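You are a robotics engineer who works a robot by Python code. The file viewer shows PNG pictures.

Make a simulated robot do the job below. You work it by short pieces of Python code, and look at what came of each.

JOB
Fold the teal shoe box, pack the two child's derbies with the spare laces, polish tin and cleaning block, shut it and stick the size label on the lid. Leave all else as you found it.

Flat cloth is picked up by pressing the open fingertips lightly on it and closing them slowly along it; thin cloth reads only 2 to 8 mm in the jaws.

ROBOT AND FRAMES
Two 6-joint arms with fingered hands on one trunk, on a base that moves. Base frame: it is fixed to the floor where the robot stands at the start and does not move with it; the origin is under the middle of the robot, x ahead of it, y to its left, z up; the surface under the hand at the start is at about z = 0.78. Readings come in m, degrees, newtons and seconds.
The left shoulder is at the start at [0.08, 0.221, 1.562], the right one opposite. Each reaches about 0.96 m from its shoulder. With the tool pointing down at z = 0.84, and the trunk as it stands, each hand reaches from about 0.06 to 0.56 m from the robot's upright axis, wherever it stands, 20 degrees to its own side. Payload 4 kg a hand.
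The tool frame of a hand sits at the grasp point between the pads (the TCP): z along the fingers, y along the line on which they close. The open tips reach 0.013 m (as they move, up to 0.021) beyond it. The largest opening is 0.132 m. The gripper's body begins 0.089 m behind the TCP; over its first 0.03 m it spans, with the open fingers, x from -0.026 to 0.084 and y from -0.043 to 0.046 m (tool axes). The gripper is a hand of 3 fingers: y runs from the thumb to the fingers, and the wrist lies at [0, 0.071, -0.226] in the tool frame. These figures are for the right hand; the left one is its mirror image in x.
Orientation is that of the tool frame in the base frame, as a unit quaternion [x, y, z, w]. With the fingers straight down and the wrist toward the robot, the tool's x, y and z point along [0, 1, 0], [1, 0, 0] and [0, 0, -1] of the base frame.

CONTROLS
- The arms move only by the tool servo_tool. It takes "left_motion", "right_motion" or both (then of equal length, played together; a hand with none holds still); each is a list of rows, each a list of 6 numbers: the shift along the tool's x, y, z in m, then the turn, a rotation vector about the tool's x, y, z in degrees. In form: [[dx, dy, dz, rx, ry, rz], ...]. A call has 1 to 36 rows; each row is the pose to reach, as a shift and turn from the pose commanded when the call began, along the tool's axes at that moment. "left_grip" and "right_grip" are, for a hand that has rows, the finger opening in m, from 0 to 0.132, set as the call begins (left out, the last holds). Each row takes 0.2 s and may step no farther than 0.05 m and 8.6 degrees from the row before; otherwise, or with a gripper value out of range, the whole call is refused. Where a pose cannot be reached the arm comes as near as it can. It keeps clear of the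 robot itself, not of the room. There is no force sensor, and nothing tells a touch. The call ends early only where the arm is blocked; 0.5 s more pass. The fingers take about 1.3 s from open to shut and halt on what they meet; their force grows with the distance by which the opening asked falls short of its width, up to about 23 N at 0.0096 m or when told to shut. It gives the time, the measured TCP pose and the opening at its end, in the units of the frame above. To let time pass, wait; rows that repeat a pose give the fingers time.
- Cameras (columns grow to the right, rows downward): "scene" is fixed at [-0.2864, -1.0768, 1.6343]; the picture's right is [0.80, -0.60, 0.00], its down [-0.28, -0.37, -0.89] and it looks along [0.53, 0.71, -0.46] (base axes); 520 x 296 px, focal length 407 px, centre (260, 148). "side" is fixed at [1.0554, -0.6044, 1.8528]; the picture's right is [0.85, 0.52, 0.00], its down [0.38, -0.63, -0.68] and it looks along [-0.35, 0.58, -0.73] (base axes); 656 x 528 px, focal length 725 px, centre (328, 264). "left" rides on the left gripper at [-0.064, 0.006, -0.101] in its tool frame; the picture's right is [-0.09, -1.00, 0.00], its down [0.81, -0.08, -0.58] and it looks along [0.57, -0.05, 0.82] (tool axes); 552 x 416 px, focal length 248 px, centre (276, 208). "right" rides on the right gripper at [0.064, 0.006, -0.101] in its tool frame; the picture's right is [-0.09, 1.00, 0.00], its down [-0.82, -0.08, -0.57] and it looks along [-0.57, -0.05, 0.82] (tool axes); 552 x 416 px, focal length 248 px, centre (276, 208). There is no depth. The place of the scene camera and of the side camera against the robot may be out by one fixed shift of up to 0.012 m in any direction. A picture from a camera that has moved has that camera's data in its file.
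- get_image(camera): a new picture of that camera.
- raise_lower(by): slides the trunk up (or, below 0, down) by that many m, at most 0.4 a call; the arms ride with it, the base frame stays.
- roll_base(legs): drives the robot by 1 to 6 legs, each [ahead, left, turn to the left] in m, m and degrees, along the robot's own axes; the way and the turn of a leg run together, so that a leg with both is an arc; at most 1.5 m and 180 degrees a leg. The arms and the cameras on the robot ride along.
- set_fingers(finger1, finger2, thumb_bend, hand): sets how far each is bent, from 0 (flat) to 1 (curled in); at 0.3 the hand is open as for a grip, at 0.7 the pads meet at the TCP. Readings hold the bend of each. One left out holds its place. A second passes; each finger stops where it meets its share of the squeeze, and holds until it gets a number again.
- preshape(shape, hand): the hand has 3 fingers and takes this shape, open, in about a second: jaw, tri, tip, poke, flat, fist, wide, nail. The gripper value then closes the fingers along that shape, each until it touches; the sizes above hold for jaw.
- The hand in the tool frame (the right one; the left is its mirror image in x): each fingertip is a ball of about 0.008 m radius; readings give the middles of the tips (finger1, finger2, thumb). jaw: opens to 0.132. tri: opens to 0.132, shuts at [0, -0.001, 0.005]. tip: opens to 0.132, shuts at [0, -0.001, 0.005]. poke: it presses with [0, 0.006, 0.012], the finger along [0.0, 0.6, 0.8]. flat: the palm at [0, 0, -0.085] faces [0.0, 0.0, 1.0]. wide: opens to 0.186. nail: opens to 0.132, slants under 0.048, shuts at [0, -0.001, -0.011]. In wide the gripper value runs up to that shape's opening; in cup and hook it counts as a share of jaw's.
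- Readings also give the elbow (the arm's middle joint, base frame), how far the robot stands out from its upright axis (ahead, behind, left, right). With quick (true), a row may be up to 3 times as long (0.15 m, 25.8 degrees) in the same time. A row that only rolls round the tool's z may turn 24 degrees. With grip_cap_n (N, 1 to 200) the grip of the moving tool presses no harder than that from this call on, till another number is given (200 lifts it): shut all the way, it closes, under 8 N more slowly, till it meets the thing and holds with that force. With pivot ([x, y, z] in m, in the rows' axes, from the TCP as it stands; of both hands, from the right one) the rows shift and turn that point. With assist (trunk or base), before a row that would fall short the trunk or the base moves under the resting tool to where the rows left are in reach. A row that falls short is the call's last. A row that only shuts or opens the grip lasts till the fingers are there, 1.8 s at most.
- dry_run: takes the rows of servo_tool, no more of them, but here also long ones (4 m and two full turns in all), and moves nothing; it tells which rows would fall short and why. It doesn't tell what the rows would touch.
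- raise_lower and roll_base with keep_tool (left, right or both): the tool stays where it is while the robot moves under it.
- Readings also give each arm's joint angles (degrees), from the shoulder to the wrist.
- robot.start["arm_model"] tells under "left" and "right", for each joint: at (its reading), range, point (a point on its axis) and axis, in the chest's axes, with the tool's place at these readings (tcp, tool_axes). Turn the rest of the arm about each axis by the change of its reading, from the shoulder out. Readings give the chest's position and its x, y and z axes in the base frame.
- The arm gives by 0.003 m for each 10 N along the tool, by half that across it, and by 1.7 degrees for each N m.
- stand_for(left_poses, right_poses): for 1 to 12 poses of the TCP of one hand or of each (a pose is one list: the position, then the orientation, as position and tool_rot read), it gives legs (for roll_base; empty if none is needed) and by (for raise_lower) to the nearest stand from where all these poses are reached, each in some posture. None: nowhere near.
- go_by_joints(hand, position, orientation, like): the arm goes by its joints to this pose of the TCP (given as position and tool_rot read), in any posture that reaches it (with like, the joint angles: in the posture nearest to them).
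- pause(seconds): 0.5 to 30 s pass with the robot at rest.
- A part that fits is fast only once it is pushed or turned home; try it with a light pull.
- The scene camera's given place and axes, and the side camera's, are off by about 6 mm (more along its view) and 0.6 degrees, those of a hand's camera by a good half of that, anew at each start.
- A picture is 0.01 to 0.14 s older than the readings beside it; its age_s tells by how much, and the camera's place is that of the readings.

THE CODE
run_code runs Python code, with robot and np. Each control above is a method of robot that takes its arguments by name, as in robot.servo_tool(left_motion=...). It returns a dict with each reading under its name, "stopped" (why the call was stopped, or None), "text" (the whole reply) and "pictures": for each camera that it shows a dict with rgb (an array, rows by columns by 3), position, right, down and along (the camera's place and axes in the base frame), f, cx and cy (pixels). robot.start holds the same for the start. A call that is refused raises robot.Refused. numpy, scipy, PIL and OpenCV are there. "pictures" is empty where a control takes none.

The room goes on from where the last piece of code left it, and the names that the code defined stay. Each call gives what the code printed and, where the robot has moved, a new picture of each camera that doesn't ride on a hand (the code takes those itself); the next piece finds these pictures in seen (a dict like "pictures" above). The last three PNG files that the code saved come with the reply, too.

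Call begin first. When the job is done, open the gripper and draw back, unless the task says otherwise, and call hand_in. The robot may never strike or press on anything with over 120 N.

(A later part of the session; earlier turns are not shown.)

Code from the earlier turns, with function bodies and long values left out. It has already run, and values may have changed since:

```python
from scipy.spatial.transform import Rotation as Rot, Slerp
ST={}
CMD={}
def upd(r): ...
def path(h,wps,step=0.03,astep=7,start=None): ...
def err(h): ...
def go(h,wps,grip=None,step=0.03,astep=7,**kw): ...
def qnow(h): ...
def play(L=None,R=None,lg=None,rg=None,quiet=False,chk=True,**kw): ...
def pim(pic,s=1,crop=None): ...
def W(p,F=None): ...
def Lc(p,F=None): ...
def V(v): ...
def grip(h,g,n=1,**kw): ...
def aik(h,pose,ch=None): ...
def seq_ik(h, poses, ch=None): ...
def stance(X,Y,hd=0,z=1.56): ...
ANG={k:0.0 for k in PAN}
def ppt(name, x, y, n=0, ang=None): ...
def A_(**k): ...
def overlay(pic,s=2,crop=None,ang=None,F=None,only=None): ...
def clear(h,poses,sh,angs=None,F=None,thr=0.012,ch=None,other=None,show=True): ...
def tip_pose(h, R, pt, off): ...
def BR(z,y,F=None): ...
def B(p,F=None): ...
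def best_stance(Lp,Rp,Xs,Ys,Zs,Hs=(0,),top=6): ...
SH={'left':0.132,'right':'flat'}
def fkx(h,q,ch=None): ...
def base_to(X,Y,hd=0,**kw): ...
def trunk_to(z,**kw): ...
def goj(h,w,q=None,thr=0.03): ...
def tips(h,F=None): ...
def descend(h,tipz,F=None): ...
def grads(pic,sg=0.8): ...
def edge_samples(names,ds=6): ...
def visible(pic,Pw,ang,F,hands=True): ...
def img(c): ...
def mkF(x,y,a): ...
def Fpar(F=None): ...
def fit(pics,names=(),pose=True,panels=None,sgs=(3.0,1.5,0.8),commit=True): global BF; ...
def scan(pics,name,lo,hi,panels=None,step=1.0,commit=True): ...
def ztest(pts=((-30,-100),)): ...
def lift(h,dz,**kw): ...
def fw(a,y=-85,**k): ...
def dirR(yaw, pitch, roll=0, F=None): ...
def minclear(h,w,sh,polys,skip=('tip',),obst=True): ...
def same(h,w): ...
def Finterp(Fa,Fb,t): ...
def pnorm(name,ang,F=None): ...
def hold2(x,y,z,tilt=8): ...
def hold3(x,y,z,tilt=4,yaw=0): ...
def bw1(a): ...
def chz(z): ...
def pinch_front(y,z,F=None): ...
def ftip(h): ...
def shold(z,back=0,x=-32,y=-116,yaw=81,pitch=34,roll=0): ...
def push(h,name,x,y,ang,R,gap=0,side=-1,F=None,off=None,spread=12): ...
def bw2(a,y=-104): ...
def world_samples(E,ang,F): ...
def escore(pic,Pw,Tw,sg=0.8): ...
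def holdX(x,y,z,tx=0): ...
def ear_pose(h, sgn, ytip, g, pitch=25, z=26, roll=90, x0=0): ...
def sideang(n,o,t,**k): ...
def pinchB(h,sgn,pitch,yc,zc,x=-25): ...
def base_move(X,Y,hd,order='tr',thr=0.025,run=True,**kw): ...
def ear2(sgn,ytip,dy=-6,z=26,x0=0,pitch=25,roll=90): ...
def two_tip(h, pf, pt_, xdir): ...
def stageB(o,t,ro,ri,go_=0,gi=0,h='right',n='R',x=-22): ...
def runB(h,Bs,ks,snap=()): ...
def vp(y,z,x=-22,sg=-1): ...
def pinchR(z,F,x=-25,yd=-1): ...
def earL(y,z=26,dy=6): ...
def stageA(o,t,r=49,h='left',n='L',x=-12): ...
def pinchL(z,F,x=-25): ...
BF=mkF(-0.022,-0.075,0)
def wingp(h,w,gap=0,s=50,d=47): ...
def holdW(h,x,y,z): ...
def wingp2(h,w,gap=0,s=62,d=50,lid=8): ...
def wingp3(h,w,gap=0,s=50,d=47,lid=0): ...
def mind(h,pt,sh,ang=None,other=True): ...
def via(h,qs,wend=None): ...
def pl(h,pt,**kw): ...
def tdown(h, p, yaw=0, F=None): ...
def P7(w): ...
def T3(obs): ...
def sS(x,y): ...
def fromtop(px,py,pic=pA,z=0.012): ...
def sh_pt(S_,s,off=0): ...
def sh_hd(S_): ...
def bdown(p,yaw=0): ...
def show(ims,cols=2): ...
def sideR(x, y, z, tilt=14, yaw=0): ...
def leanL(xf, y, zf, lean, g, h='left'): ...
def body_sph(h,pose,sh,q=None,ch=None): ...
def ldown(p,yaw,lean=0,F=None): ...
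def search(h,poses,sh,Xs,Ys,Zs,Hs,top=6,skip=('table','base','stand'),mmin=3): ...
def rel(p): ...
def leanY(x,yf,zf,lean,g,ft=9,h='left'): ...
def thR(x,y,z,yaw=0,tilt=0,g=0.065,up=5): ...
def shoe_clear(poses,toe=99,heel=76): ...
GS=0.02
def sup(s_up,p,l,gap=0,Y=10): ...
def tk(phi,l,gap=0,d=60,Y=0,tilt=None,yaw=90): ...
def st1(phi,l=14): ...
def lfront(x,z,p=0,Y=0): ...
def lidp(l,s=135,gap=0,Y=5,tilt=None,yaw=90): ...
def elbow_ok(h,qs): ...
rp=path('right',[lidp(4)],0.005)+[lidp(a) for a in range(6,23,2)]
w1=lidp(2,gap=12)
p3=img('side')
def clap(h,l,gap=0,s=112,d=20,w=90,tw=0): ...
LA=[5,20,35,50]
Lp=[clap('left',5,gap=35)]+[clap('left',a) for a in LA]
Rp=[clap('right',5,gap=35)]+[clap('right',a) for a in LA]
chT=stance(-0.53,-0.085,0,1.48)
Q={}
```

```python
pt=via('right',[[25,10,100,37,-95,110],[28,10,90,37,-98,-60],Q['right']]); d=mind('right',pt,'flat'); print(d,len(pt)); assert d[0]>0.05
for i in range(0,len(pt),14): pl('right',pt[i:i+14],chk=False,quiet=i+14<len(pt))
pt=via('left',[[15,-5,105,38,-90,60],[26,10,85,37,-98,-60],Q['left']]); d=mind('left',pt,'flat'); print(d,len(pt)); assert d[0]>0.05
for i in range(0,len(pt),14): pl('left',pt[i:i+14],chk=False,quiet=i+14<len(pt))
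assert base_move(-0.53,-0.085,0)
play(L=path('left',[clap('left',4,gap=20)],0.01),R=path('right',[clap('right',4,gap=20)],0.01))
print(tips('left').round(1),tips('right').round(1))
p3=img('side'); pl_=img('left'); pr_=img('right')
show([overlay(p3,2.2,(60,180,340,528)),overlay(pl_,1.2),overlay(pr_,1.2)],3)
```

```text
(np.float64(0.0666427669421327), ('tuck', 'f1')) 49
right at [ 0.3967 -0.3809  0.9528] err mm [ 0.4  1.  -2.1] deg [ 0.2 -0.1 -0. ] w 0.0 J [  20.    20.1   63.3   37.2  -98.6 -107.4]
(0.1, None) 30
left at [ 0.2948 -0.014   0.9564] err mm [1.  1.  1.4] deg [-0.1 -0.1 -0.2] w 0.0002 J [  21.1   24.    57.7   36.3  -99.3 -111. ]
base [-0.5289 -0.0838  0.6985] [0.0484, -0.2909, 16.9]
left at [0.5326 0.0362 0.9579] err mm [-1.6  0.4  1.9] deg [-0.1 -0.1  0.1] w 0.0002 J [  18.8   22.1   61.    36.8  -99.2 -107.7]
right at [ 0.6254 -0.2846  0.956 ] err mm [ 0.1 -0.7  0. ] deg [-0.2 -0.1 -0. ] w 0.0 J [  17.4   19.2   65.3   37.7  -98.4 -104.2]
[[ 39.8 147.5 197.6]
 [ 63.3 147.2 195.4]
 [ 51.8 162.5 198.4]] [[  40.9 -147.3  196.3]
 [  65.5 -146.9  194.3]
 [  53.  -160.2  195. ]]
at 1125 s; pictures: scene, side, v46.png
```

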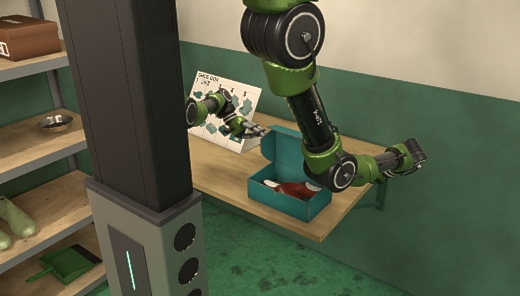

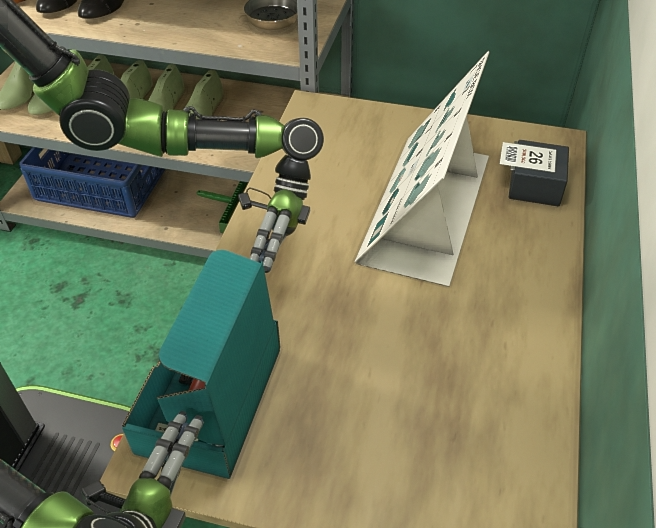

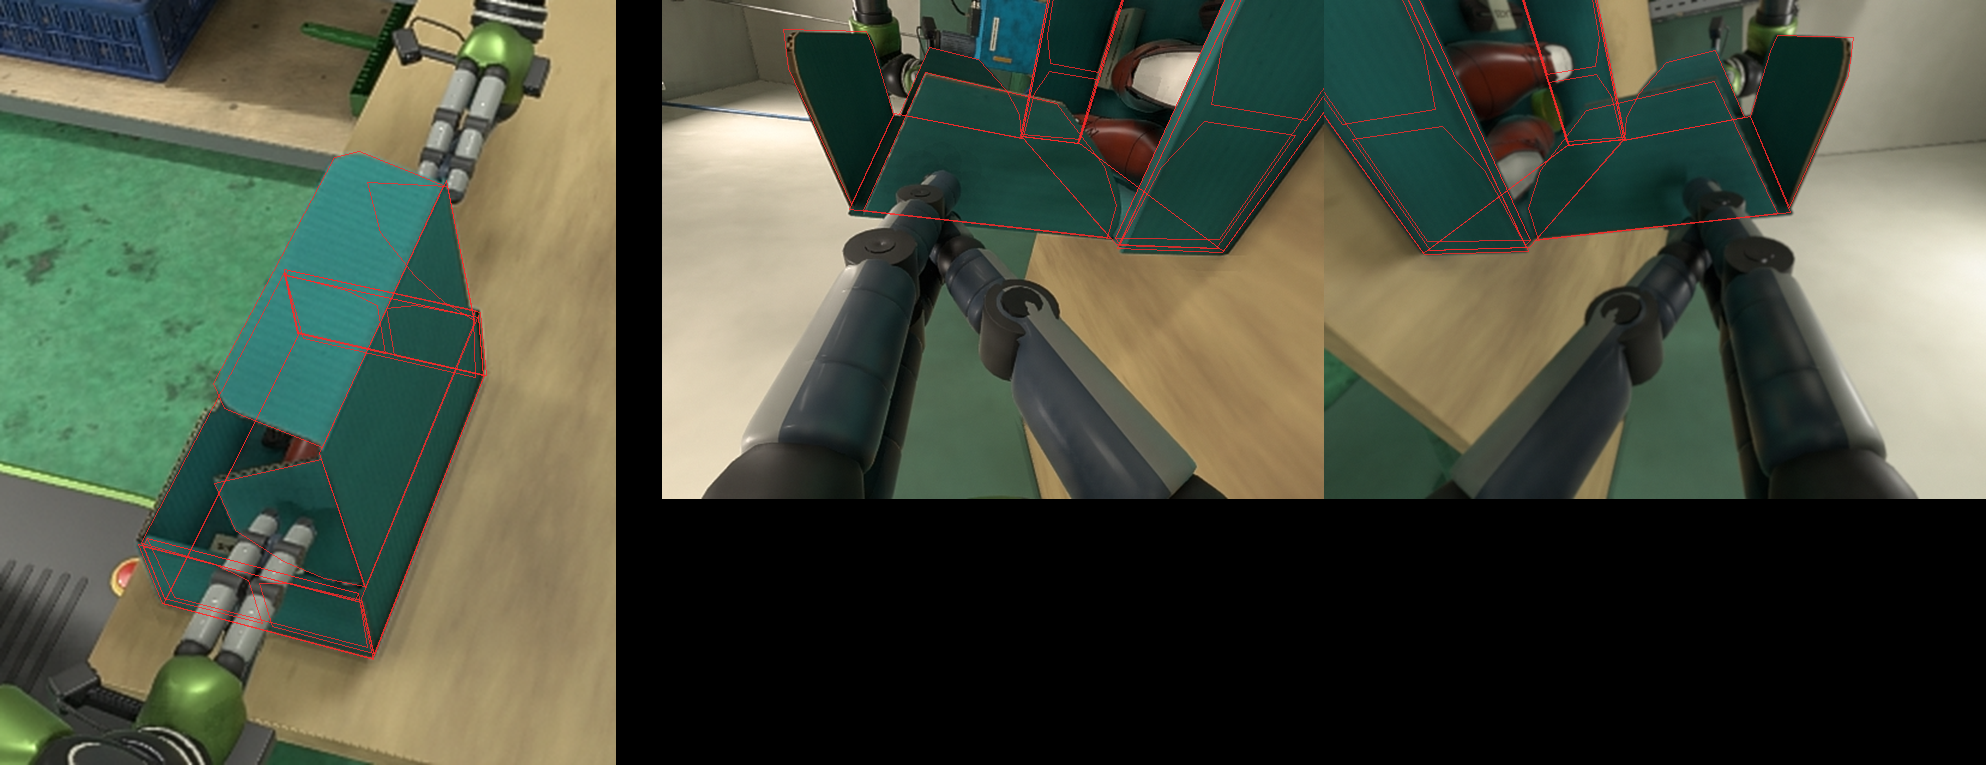

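```python
play(L=path('left',[clap('left',4,gap=-2.5)],0.003),R=path('right',[clap('right',4,gap=-2.5)],0.003))
robot.pause(seconds=0.5); upd(robot.pause(seconds=0.5))
print(tips('left').round(1),tips('right').round(1))
ANG.update(wL=90,wR=90)
p3=img('side'); pl_=img('left'); pr_=img('right'); fit([p3],('lid','wR'),sgs=(2,1,0.8)); scan([pl_],'wL',75,110,['wL'])
show([overlay(p3,3,(80,220,320,500)),overlay(pl_,1.5)])
```

```text
left at [0.5382 0.0166 0.9578] err mm [-2.2  2.4  1.8] deg [-0.1 -0.1  0.4] w 0.0002 J [  16.6   20.7   62.9   37.6  -98.3 -105.3]
right at [ 0.6187 -0.2662  0.9577] err mm [-0.4 -3.9  1.7] deg [ 0.2 -0.1 -0.3] w 0.0 J [  15.1   18.1   66.7   38.3  -97.2 -102.1]
[[ 39.9 127.  197.5]
 [ 63.4 126.8 195.3]
 [ 51.8 142.  198.3]] [[  39.6 -127.8  197.8]
 [  64.2 -127.5  195.9]
 [  51.6 -140.8  196.5]]
pose [-28.704  -78.5874  -0.9438] {'lid': np.float64(3.2), 'wR': np.float64(89.5)}
wL [(94.0, 2.27), (83.0, 2.08), (75.0, 2.02)]
at 1129 s; pictures: scene, side, v47.png
```

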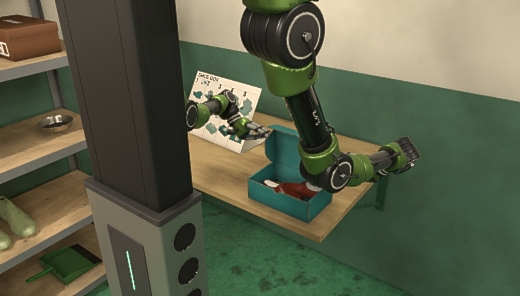

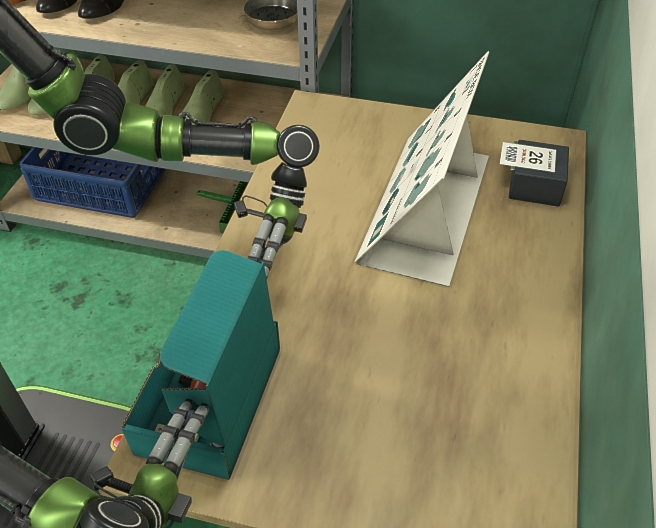

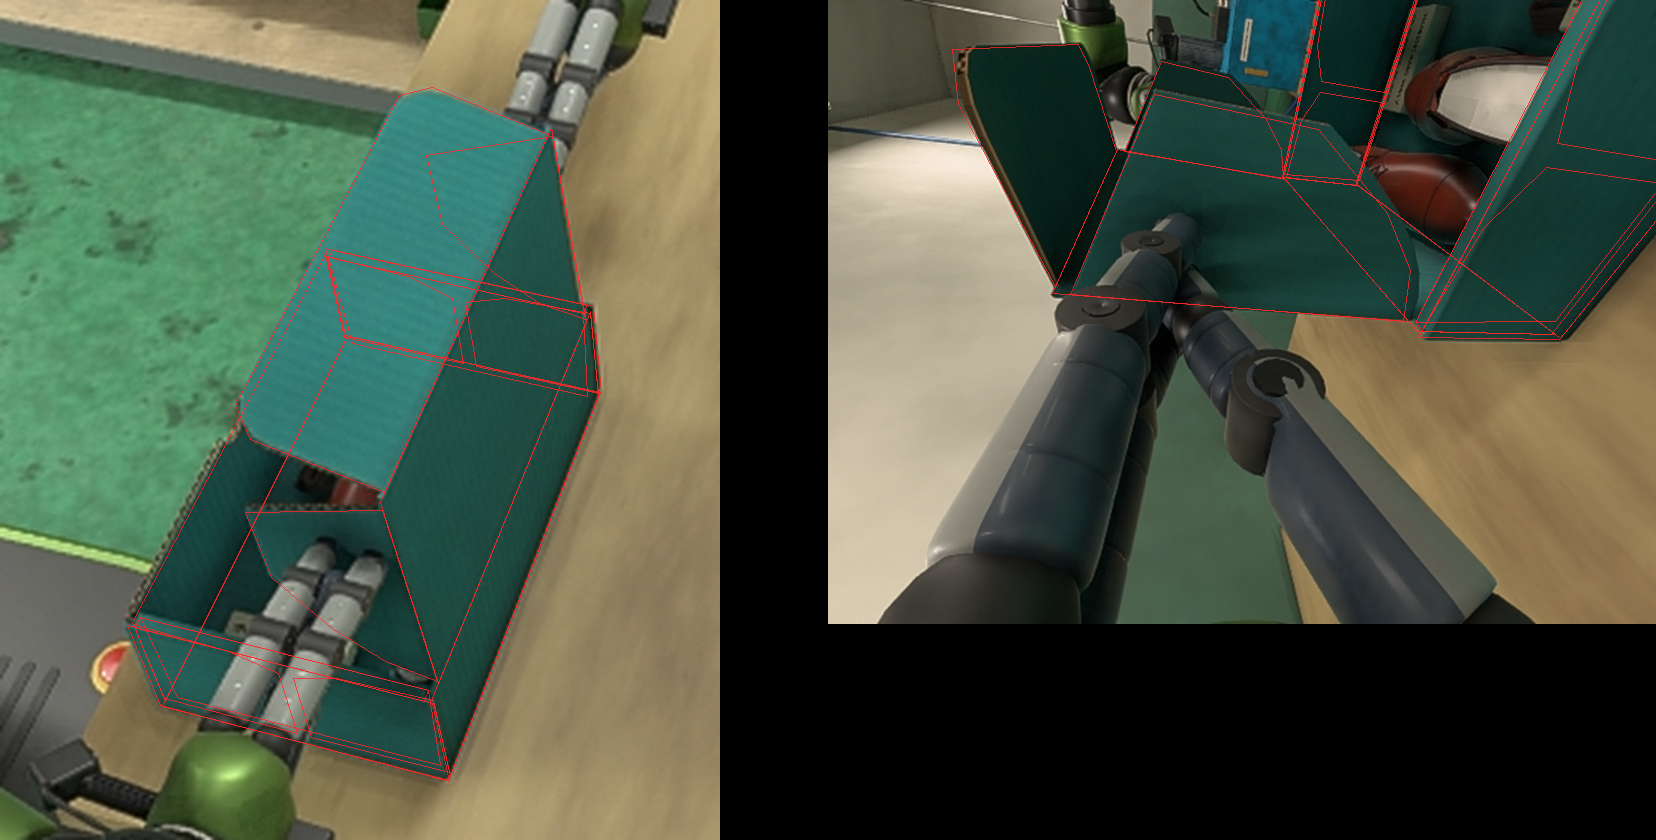

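```python
A=list(np.arange(4,28.1,2))
play(L=[clap('left',a,gap=-2.5) for a in A],R=[clap('right',a,gap=-2.5) for a in A])
ANG['lid']=27
p3=img('side'); pl_=img('left'); pr_=img('right'); fit([p3],('lid','wR'),sgs=(2,1,0.8))
show([overlay(p3,2.6,(80,220,320,500)),pim(pl_,1.2),pim(pr_,1.2)],3)
```

```text
left at [0.504  0.004  0.9386] err mm [-2.2  0.9  2.6] deg [-0.3 -0.2  0.3] w 0.0002 J [  19.4    9.3   74.5   43.4  -85.8 -120.2]
right at [ 0.5866 -0.2762  0.9377] err mm [ 0.7 -3.   1.7] deg [ 0.3 -0.1 -0.1] w 0.0 J [  17.7    7.3   77.1   43.5  -84.1 -117.8]
pose [-32.0924 -79.8616  -0.6451] {'lid': np.float64(24.5), 'wR': np.float64(91.8)}
at 1132 s; pictures: scene, side, v48.png
```

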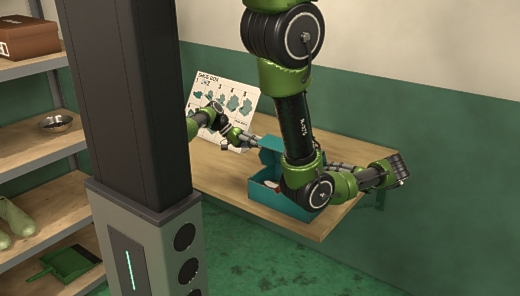

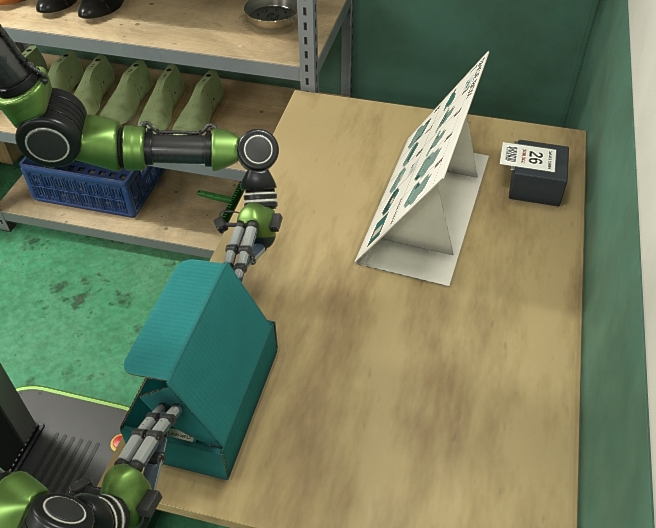

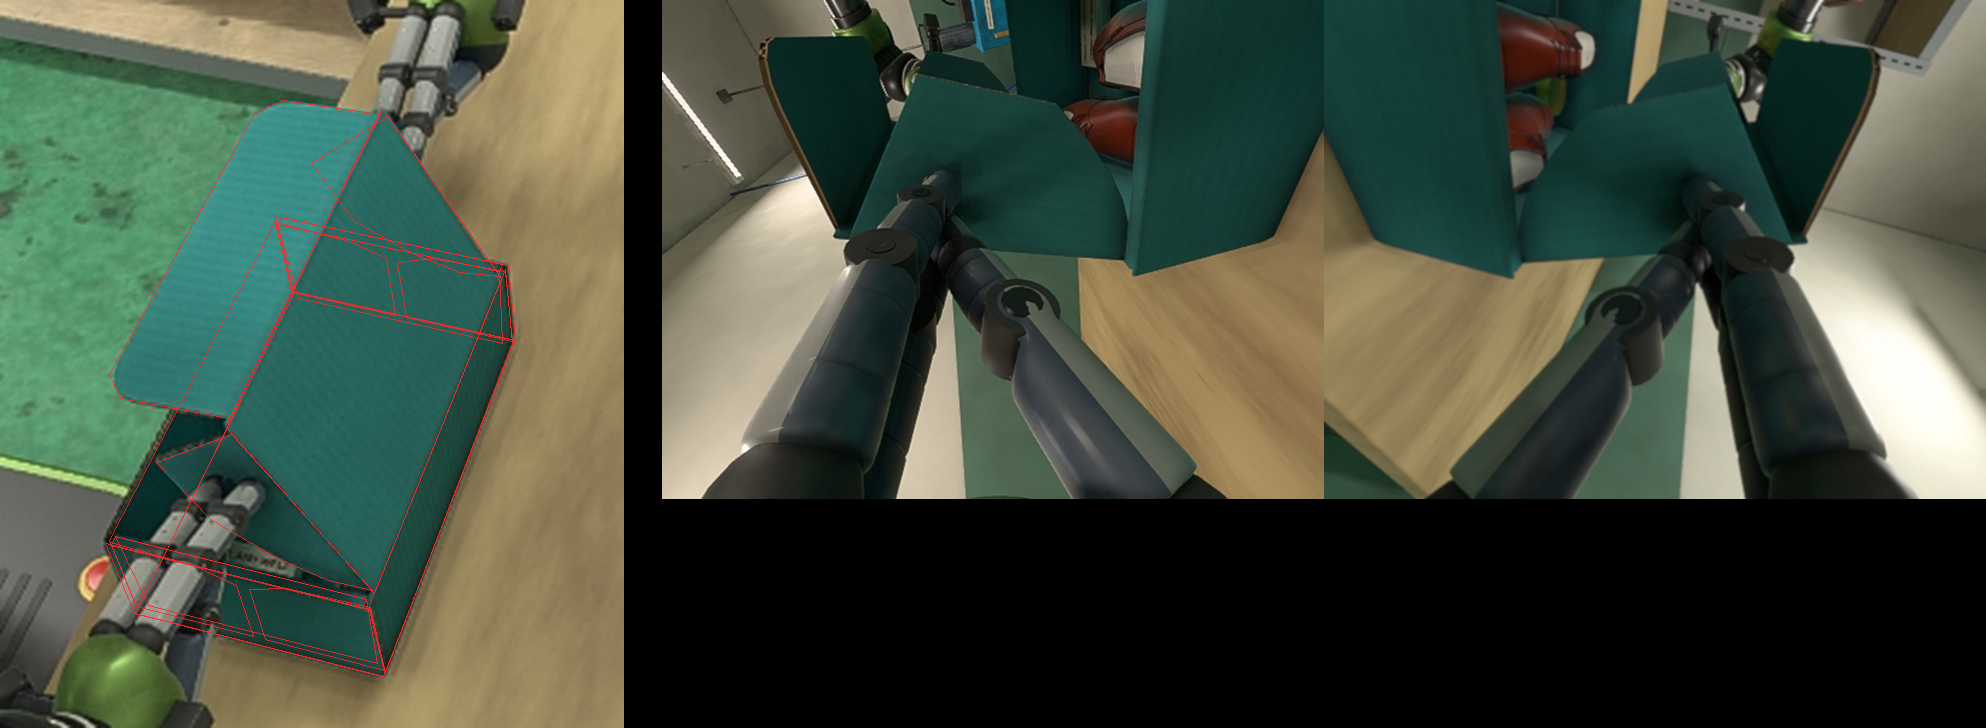

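```python
BFfit=BF; BF=mkF(-0.0321,-0.0786,-0.9)
A=list(np.arange(27,57.1,2))
Lp=[clap('left',a,gap=-2.8,s=np.interp(a,[27,57],[109.5,106])) for a in A]; Rp=[clap('right',a,gap=-2.8,s=np.interp(a,[27,57],[109.5,106])) for a in A]
print((Lp[0][0]-CMD['left'][0])*1000,(Rp[0][0]-CMD['right'][0])*1000,seq_ik('left',Lp)[0],seq_ik('right',Rp)[0])
clear('left',Lp[-1:],'flat',angs=A_(lid=57),thr=0.025); clear('right',Rp[-1:],'flat',angs=A_(lid=57),thr=0.025)
play(L=Lp[:8],R=Rp[:8])
ANG['lid']=40
p3=img('side'); BFc=BF; fit([p3],('lid','wR'),sgs=(2,1,0.8)); i1=overlay(p3,2.6,(80,220,320,500))
pl_=img('left'); pr_=img('right')
show([i1,pim(pl_,1.2),pim(pr_,1.2)],3)
```

```text
[-0.9393 -0.6396 -1.0994] [-0.8951 -0.0023 -1.0994] 26.81215768874958 26.779091461592174
left near: wL-f2tip -2@0, wL-f1tip -1@0, lid-f2tip 1@0, wL-f2 5@0, lid-f2 6@0, wL-f1 7@0, wL-thtip 12@0, lid-thtip 18@0, wL-th 21@0, lid-f1tip 22@0, lid-f1 24@0, inL-f1tip 24@0, outL-f1tip 24@0
right near: wR-f2tip -3@0, wR-f1tip -2@0, lid-f2tip 1@0, wR-f2 5@0, wR-f1 6@0, lid-f2 6@0, wR-thtip 11@0, lid-thtip 18@0, wR-th 20@0, lid-f1tip 22@0, lid-f1 24@0, inR-f1tip 24@0, outR-f1tip 24@0
left at [ 0.4884 -0.0026  0.9169] err mm [-2.9 -1.   0.7] deg [-0.3 -0.3  0.1] w 0.0002 J [  20.7    4.9   75.    48.8  -77.4 -131.9]
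right at [ 0.5703 -0.2784  0.9171] err mm [-0.7 -1.2  0.9] deg [-0.2  0.  -0.1] w 0.0 J [  18.8    2.8   78.    48.2  -75.4 -129. ]
pose [-32.0205 -79.9176  -0.9202] {'lid': np.float64(46.0), 'wR': np.float64(92.6)}
at 1134 s; pictures: scene, side, v49.png
```

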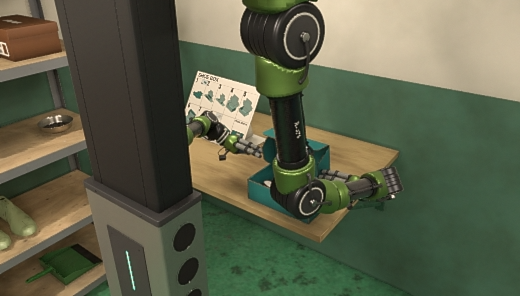

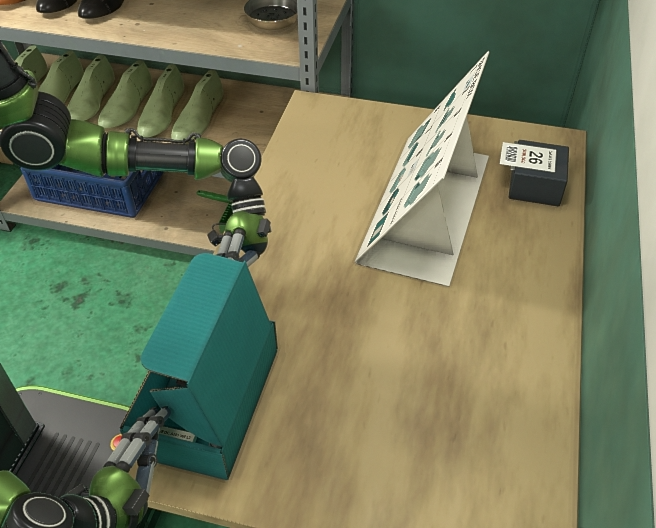

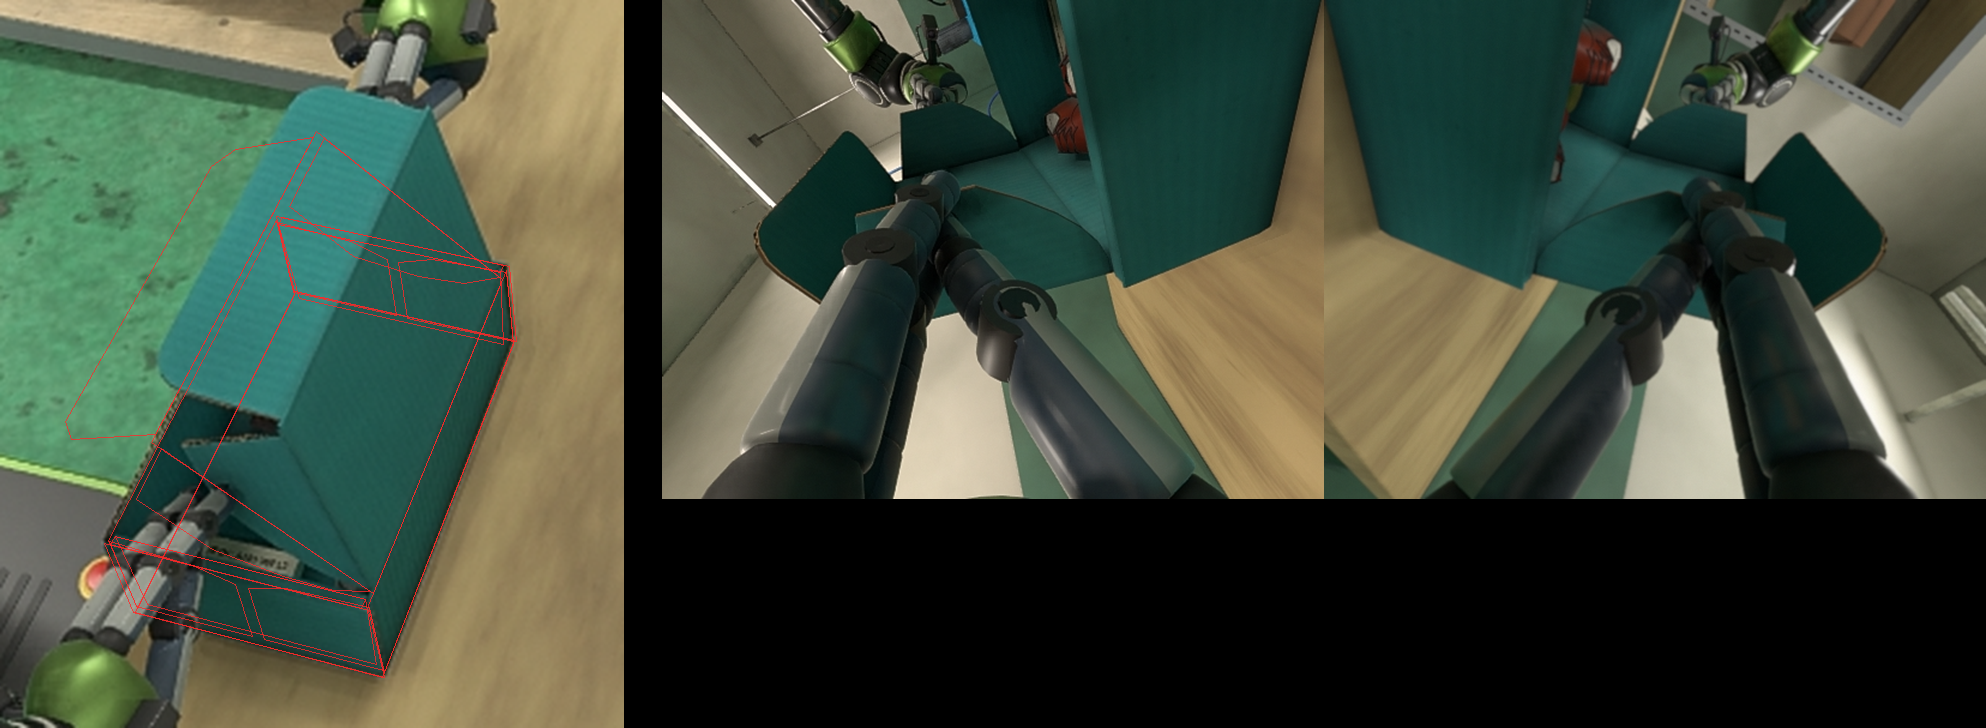

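```python
BF=BFfit; ANG.update(lid=12,wL=80,wR=80)
pL=path('left',[(CMD['left'][0]+V([0,0.06,0.01]),None)],0.006); pR=path('right',[(CMD['right'][0]+V([0,-0.06,0.01]),None)],0.006)
play(L=pL,R=pR)
for h in ('left','right'): upd(robot.preshape(shape='jaw',hand=h))
GV=0.05
grip('left',GV,grip_cap_n=200); grip('right',GV,grip_cap_n=200); SH.update(left=GV,right=GV)
p3=img('side'); pl_=img('left'); scan([p3],'lid',0,25,['lid','tuck']); fit([p3],('lid','wR','tuck'),sgs=(3,1.5,0.8))
print(ST['left_fingertips'],ST['right_fingertips'])
show([overlay(p3,3,(80,220,320,500)),overlay(pl_,1.5)])
```

```text
left at [0.4707 0.0534 0.927 ] err mm [-3.  -2.4  0.8] deg [-0.3 -0.3  0.1] w 0.0002 J [  28.3    8.4   72.5   48.2  -83.6 -136.1]
right at [ 0.5888 -0.3363  0.9271] err mm [ 0.2 -1.7  0.9] deg [-0.2  0.  -0.1] w 0.0 J [  26.7    6.4   75.4   47.9  -81.8 -133.6]
lid [(10.0, 3.08)]
pose [-32.0605 -80.7654  -0.7884] {'lid': np.float64(10.3), 'wR': np.float64(78.2), 'tuck': np.float64(69.5)}
[[-0.0122, 0.0339, 0.0048], [0.0122, 0.0334, 0.0062], [0.0004, -0.0344, 0.0042]] [[0.0113, 0.033, 0.0051], [-0.0116, 0.0331, 0.006], [-0.0002, -0.0341, 0.004]]
at 1143 s; pictures: scene, side, v50.png
```

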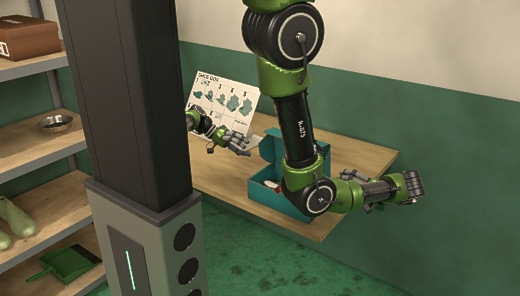

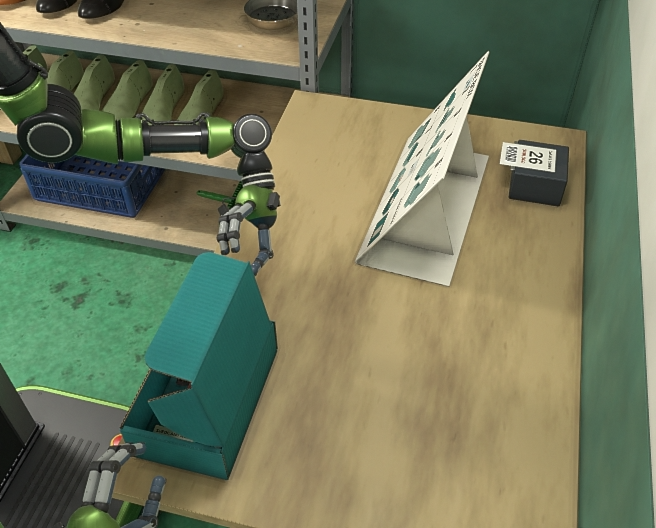

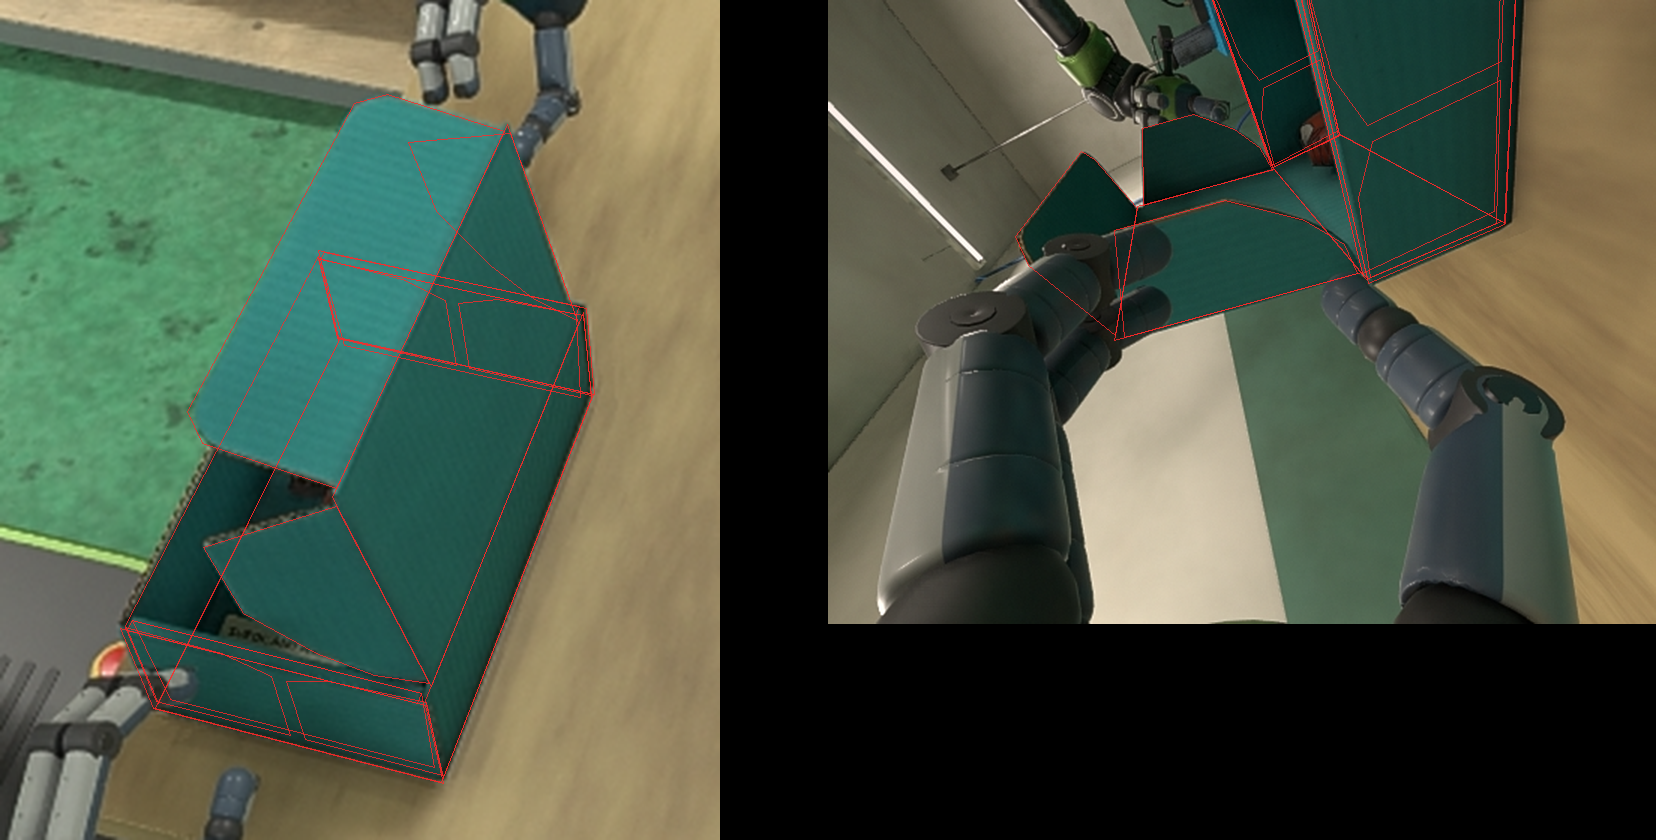

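```python
def vb(h,l,up=0,out=0,phi=70,p=20,Yf=99,rad=0):
    sg=1 if h=='left' else -1; a=np.radians(l+phi/2); p=np.radians(p)
    b=np.array([np.cos(a),0,np.sin(a)]); inw=np.array([0,-sg,0.])
    R=BR(np.cos(p)*inw-np.sin(p)*b,np.cos(p)*b+np.sin(p)*inw)
    C=ppt('lid',322.5+rad,sg*(Yf+out),0,A_(lid=l))*1000
    return tip_pose(h,R,B(C+b*(3.2+up)),np.array([0,0.033,0.0055]))
def tipsat(h,w):
    return (np.array([Lc(w[0]+w[1].apply(t),BF) for t in ([0.012,0.033,0.0055],[-0.012,0.033,0.0055],[0,-0.034,0.004])])*1000).round(1)
print(tipsat('left',vb('left',10)),ppt('lid',322.5,0,0,A_(lid=10))*1000)
LA=[10,25,40,52]
Lp=[vb('left',10,up=12,out=40)]+[vb('left',a) for a in LA]; Rp=[vb('right',10,up=12,out=40)]+[vb('right',a) for a in LA]
o=best_stance(Lp,Rp,(-0.5,-0.45,-0.4,-0.35),(-0.085,),(1.48,1.52,1.56),top=5)
ch=stance(o[0][3],o[0][4],0,o[0][5])
for h,P in (('left',Lp),('right',Rp)):
    print(np.array([[a for a in aik(h,w,ch) if a[4]<0][0] for w in P]).round())
    clear(h,P,GV,angs=[A_()]+[A_(lid=a,wL=94,wR=94) for a in LA],thr=0.03,ch=ch)
```

```text
[[ 64.1  99.  233.9]
 [ 47.2  99.  250.8]
 [ 11.5 123.3 198.2]] [ 53.3899   0.     240.0844]
[-1.5    0.6   -1.5   -0.5   -0.085  1.56   0.   ]
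[-9.2   -8.6   -9.2   -0.45  -0.085  1.56   0.   ]
[-10.7    -9.8   -10.7    -0.5    -0.085   1.52    0.   ]
[-13.5   -13.5   -13.4    -0.4    -0.085   1.56    0.   ]
[-16.2   -16.2   -16.2    -0.45   -0.085   1.52    0.   ]
[[  13.   38.   28.   22. -114.  -91.]
 [   9.   33.   35.   25. -114.  -87.]
 [  11.   17.   61.   26. -112.  -91.]
 [  12.    7.   74.   26. -101.  -99.]
 [  14.    0.   78.   28.  -90. -107.]]
left near: tuck-f1tip -0@2, lid-f2tip -0@3, wL-thtip 0@4, lid-f1tip 3@2, tuck-f2tip 3@3, tuck-f1 7@2, lid-f2 7@3, tuck-f2 7@3, lid-f1 7@2, wL-th 9@4, wL-f2tip 10@3, wL-f2 12@3, wL-f1tip 16@2, wL-f1 17@2, outL-th 29@4, inL-thtip 30@4, outL-thtip 30@4
[[  13.   33.   36.   24. -116.  -88.]
 [   9.   30.   41.   27. -116.  -83.]
 [  10.   15.   64.   27. -111.  -88.]
 [  11.    5.   76.   27. -100.  -96.]
 [  12.   -1.   80.   29.  -89. -104.]]
right near: tuck-f1tip -0@3, lid-f2tip -0@2, wR-thtip 0@2, tuck-f2tip 3@1, lid-f1tip 3@3, tuck-f1 7@2, lid-f2 7@3, lid-f1 7@2, tuck-f2 7@3, wR-th 9@3, wR-f2tip 10@4, wR-f2 12@4, wR-f1tip 16@3, wR-f1 17@4, outR-th 29@4, inR-thtip 30@4, outR-thtip 30@4
at 1143 s; pictures: none, as the robot has not moved
```

```python
def vb(h,l,up=0,out=0,phi=70,p=21,Yf=98,rad=0,tw=22):
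    sg=1 if h=='left' else -1; a=np.radians(l+phi/2); p=np.radians(p)
    b=np.array([np.cos(a),0,np.sin(a)]); inw=np.array([0,-sg,0.])
    R=BR(np.cos(p)*inw-np.sin(p)*b,np.cos(p)*b+np.sin(p)*inw)*Rot.from_euler('y',sg*tw,degrees=True)
    C=ppt('lid',322.5+rad,sg*(Yf+out),0,A_(lid=l))*1000
    return tip_pose(h,R,B(C+b*(3.7+up)),np.array([0,0.033,0.0055]))
for h in ('left','right'): w=vb(h,10); print(tipsat(h,w),Lc(w[0]+w[1].apply([0,0.071,-0.226]),BF))
Lp=[vb('left',10,up=12,out=40)]+[vb('left',a) for a in LA]; Rp=[vb('right',10,up=12,out=40)]+[vb('right',a) for a in LA]
o=best_stance(Lp,Rp,(-0.58,-0.53,-0.48,-0.43),(-0.085,),(1.48,1.52,1.56),top=5)
ch=stance(o[0][3],o[0][4],0,o[0][5])
for h,P in (('left',Lp),('right',Rp)):
    print(np.array([[a for a in aik(h,w,ch) if a[4]<0][0] for w in P]).round())
    clear(h,P,GV,angs=[A_()]+[A_(lid=a,wL=94,wR=94) for a in LA],thr=0.03,ch=ch)
```

```text
[[ 65.  102.2 236. ]
 [ 47.   93.8 249.4]
 [ 11.7 123.3 199.2]] [0.0742 0.2848 0.3835]
[[  47.   -93.8  249.4]
 [  65.  -102.2  236. ]
 [  11.7 -123.3  199.2]] [ 0.0742 -0.2848  0.3835]
[ 4.4    5.4    4.4   -0.58  -0.085  1.56   0.   ]
[-1.4   -1.2   -1.4   -0.53  -0.085  1.56   0.   ]
[-2.7   -2.2   -2.7   -0.58  -0.085  1.52   0.   ]
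[-5.4   -5.4   -5.2   -0.48  -0.085  1.56   0.   ]
[-7.8   -7.8   -7.8   -0.53  -0.085  1.52   0.   ]
[[  11.   34.   46.   21. -110.  -71.]
 [   7.   30.   50.   23. -109.  -67.]
 [   8.   16.   71.   24. -101.  -72.]
 [  10.    5.   80.   26.  -87.  -81.]
 [  11.   -1.   80.   30.  -72.  -91.]]
left near: tuck-f1tip -2@2, wL-thtip 0@4, lid-f2tip 1@4, lid-f1tip 2@2, tuck-f2tip 2@3, lid-f2 6@1, tuck-f2 6@1, tuck-f1 7@2, lid-f1 8@1, wL-f2tip 8@4, wL-th 9@4, wL-f2 11@1, wL-f1tip 19@4, wL-f1 21@4
[[  10.   31.   51.   23. -111.  -68.]
 [   6.   28.   54.   24. -109.  -64.]
 [   7.   14.   73.   25. -101.  -69.]
 [   8.    3.   82.   26.  -86.  -77.]
 [   9.   -3.   82.   29.  -71.  -87.]]
right near: tuck-f1tip -2@2, wR-thtip 0@3, lid-f2tip 1@1, lid-f1tip 2@2, tuck-f2tip 2@3, lid-f2 6@1, tuck-f2 6@3, tuck-f1 7@3, lid-f1 8@1, wR-f2tip 8@4, wR-th 9@4, wR-f2 11@4, wR-f1tip 19@2, wR-f1 21@2
at 1143 s; pictures: none, as the robot has not moved
```

```python
def vb(h,l,up=0,out=0,phi=70,p=21,Yf=98,a2=12,tw=0,db=64):
    sg=1 if h=='left' else -1; a=np.radians(l+db); p=np.radians(p)
    b=np.array([np.cos(a),0,np.sin(a)]); inw=np.array([0,-sg,0.])
    R=BR(np.cos(p)*inw-np.sin(p)*b,np.cos(p)*b+np.sin(p)*inw)*Rot.from_euler('y',sg*tw,degrees=True)
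    C=ppt('tuck',322.5+a2,sg*(Yf+out),-(9.5+up),A_(lid=l,tuck=phi))*1000
    return tip_pose(h,R,B(C),np.array([0.012*sg,0.033,0.0055]))
for h in ('left','right'): print(tipsat(h,vb(h,10)))
Lp=[vb('left',10,up=12,out=40)]+[vb('left',a) for a in LA]; Rp=[vb('right',10,up=12,out=40)]+[vb('right',a) for a in LA]
o=best_stance(Lp,Rp,(-0.62,-0.58,-0.53),(-0.085,),(1.48,1.52,1.56),top=5)
ch=stance(o[0][3],o[0][4],0,o[0][5])
for h,P in (('left',Lp),('right',Rp)):
    print(np.array([[a for a in aik(h,w,ch) if a[4]<0][0] for w in P]).round())
    clear(h,P,GV,angs=[A_()]+[A_(lid=a,wL=94,wR=94) for a in LA],thr=0.03,ch=ch)
```

```text
[[ 43.2  98.  251.5]
 [ 20.2  98.  258.1]
 [ 14.6 123.4 195.2]]
[[  20.2  -98.   258.1]
 [  43.2  -98.   251.5]
 [  14.6 -123.4  195.2]]
[13.1   13.9   13.1   -0.58  -0.085  1.56   0.   ]
[11.7   13.    11.7   -0.62  -0.085  1.52   0.   ]
[11.    11.    20.7   -0.62  -0.085  1.56   0.   ]
[ 7.8    7.8    7.8   -0.53  -0.085  1.56   0.   ]
[ 6.1    6.5    6.1   -0.58  -0.085  1.52   0.   ]
[[  13.   31.   48.   25. -101.  -99.]
 [   9.   30.   49.   26.  -99.  -96.]
 [  10.   16.   68.   28.  -91. -102.]
 [  12.    6.   75.   32.  -77. -113.]
 [  14.    1.   75.   39.  -64. -125.]]
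left near: tuck-f2tip -0@2, wL-thtip 0@4, tuck-f1tip 2@2, lid-f2tip 6@3, tuck-f2 8@2, wL-th 9@4, tuck-f1 11@2, lid-f2 12@3, wL-f2tip 18@3, wL-f2 21@4, lid-f1tip 28@2, outL-th 29@4, inL-thtip 29@4, outL-thtip 30@4
[[  12.   29.   53.   26. -102.  -96.]
 [   8.   27.   53.   27.  -99.  -93.]
 [   9.   14.   71.   28.  -90.  -99.]
 [  10.    4.   78.   32.  -76. -110.]
 [  12.   -1.   77.   38.  -62. -122.]]
right near: tuck-f2tip -0@3, wR-thtip 0@3, tuck-f1tip 2@3, lid-f2tip 6@3, tuck-f2 8@3, wR-th 9@2, tuck-f1 11@3, lid-f2 12@3, wR-f2tip 18@3, wR-f2 21@3, lid-f1tip 28@3, outR-th 29@4, inR-thtip 29@4, outR-thtip 30@4
at 1143 s; pictures: none, as the robot has not moved
```

```python
trunk_to(1.56)
assert base_move(-0.58,-0.085,0,thr=0.02)
P={}
for h in ('left','right'):
    P[h]=path(h,[vb(h,10,up=12,out=60),vb(h,10,up=10,out=25)],0.015); clear(h,P[h],GV,thr=0.02)
play(L=P['left'],R=P['right'])
play(L=path('left',[vb('left',10,up=6),vb('left',10,up=1)],0.004),R=path('right',[vb('right',10,up=6),vb('right',10,up=1)],0.004))
print(tips('left').round(1),tips('right').round(1))
ANG.update(wL=93,wR=93)
p3=img('side'); pl_=img('left'); pr_=img('right'); fit([p3],('lid','wR','tuck'),sgs=(2,1,0.8))
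show([overlay(p3,2.6,(80,220,320,500)),overlay(pl_,1.2),overlay(pr_,1.2)],3)
```

```text
trunk 1.5602 None
base [-0.5755 -0.0879  0.7779] [0.0022, -0.3117, 16.9]
left near: tuck-f2tip 13@9, lid-f2tip 14@9, wL-thtip 14@9, tuck-f1tip 15@9
right near: wR-thtip 13@9, tuck-f2tip 13@9, lid-f2tip 14@9, tuck-f1tip 15@9
left at [ 0.512  -0.0008  1.0191] err mm [-0.8  0.4  0.1] deg [ 0.1 -0.  -0. ] w 0.0496 J [  12.1   28.3   53.7   25.4 -102.5  -97.6]
right at [ 0.59   -0.2709  1.0204] err mm [-1.2 -1.   1.4] deg [ 0.1 -0.1  0.1] w 0.0501 J [  10.3   25.9   57.6   26.7 -102.7  -94.4]
left at [ 0.5166 -0.0252  1.0116] err mm [-1.7  0.4  1.5] deg [ 0.2  0.1 -0.1] w 0.0491 J [   9.5   27.1   54.3   26.2 -100.9  -95.4]
right at [ 0.5811 -0.2471  1.0114] err mm [-1.6 -0.7  1.3] deg [ 0.2 -0.1  0.2] w 0.0505 J [   7.7   25.4   56.9   27.3 -100.4  -92.5]
[[ 18.9  99.1 261.7]
 [ 42.1  98.  254. ]
 [ 13.5 124.4 197.2]] [[  18.1  -98.8  260.4]
 [  41.1  -97.7  253.9]
 [  12.  -123.9  196.7]]
pose [-31.6962 -80.5787  -0.5369] {'lid': np.float64(10.8), 'wR': np.float64(91.5), 'tuck': np.float64(69.9)}
at 1152 s; pictures: scene, side, v51.png
```

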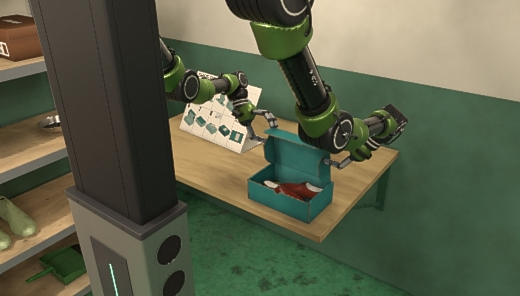

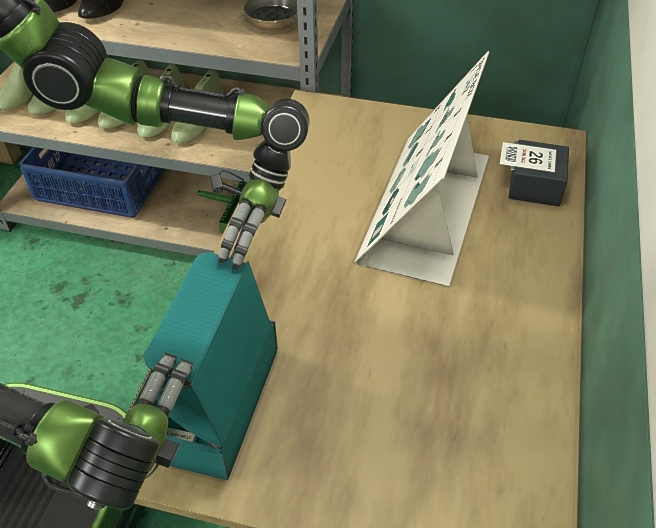

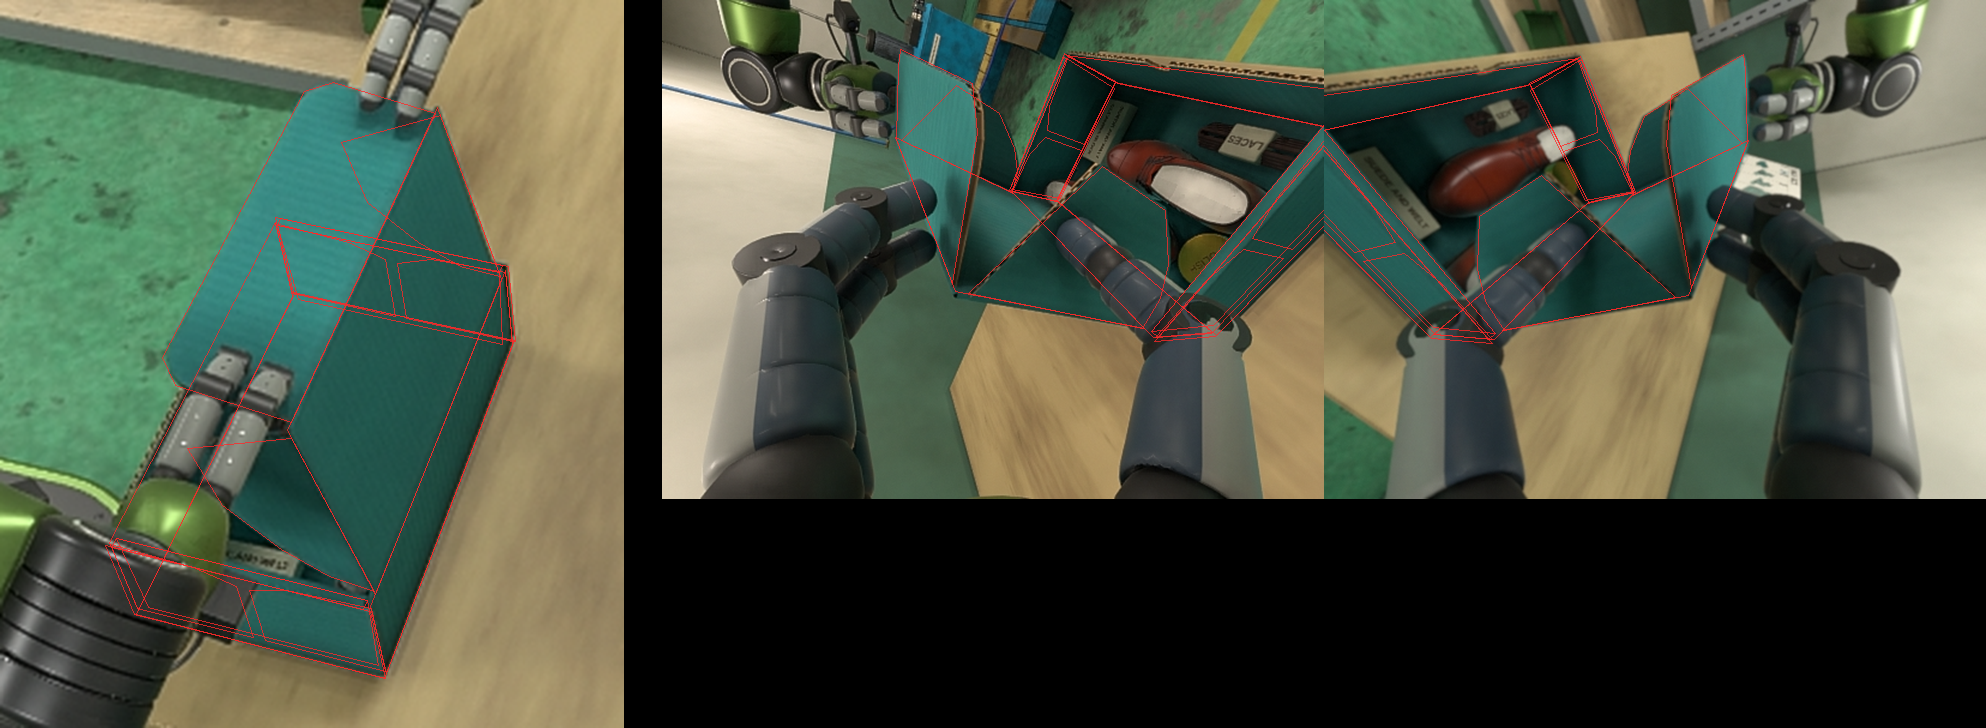

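```python
A=list(np.arange(11,30.1,1.9))
U=lambda a: np.interp(a,[11,16,30],[0,-3,-4])
play(L=[vb('left',a,up=U(a),out=-1) for a in A],R=[vb('right',a,up=U(a),out=-1) for a in A])
p3=img('side'); pl_=img('left'); pr_=img('right'); ANG['lid']=30; scan([p3],'lid',10,40,['lid']); fit([p3,pl_],('lid','tuck'),sgs=(2,1,0.8))
show([overlay(p3,2.6,(80,220,320,500)),overlay(pl_,1.2),pim(pr_,1.2)],3)
```

```text
left at [ 0.4727 -0.0401  0.9785] err mm [-2.4 -0.9  1.6] deg [ 0.2 -0.  -0.2] w 0.0502 J [  11.5   10.6   73.7   29.1  -87.1 -105.2]
right at [ 0.5395 -0.2591  0.979 ] err mm [-0.3 -1.4  2.1] deg [-0.1 -0.2  0.1] w 0.0506 J [   9.     9.6   75.    29.2  -85.7 -102.3]
lid [(29.0, 3.16), (12.0, 1.39)]
pose [-33.4904 -76.8     -0.8592] {'lid': np.float64(28.5), 'tuck': np.float64(76.1)}
at 1155 s; pictures: scene, side, v52.png
```

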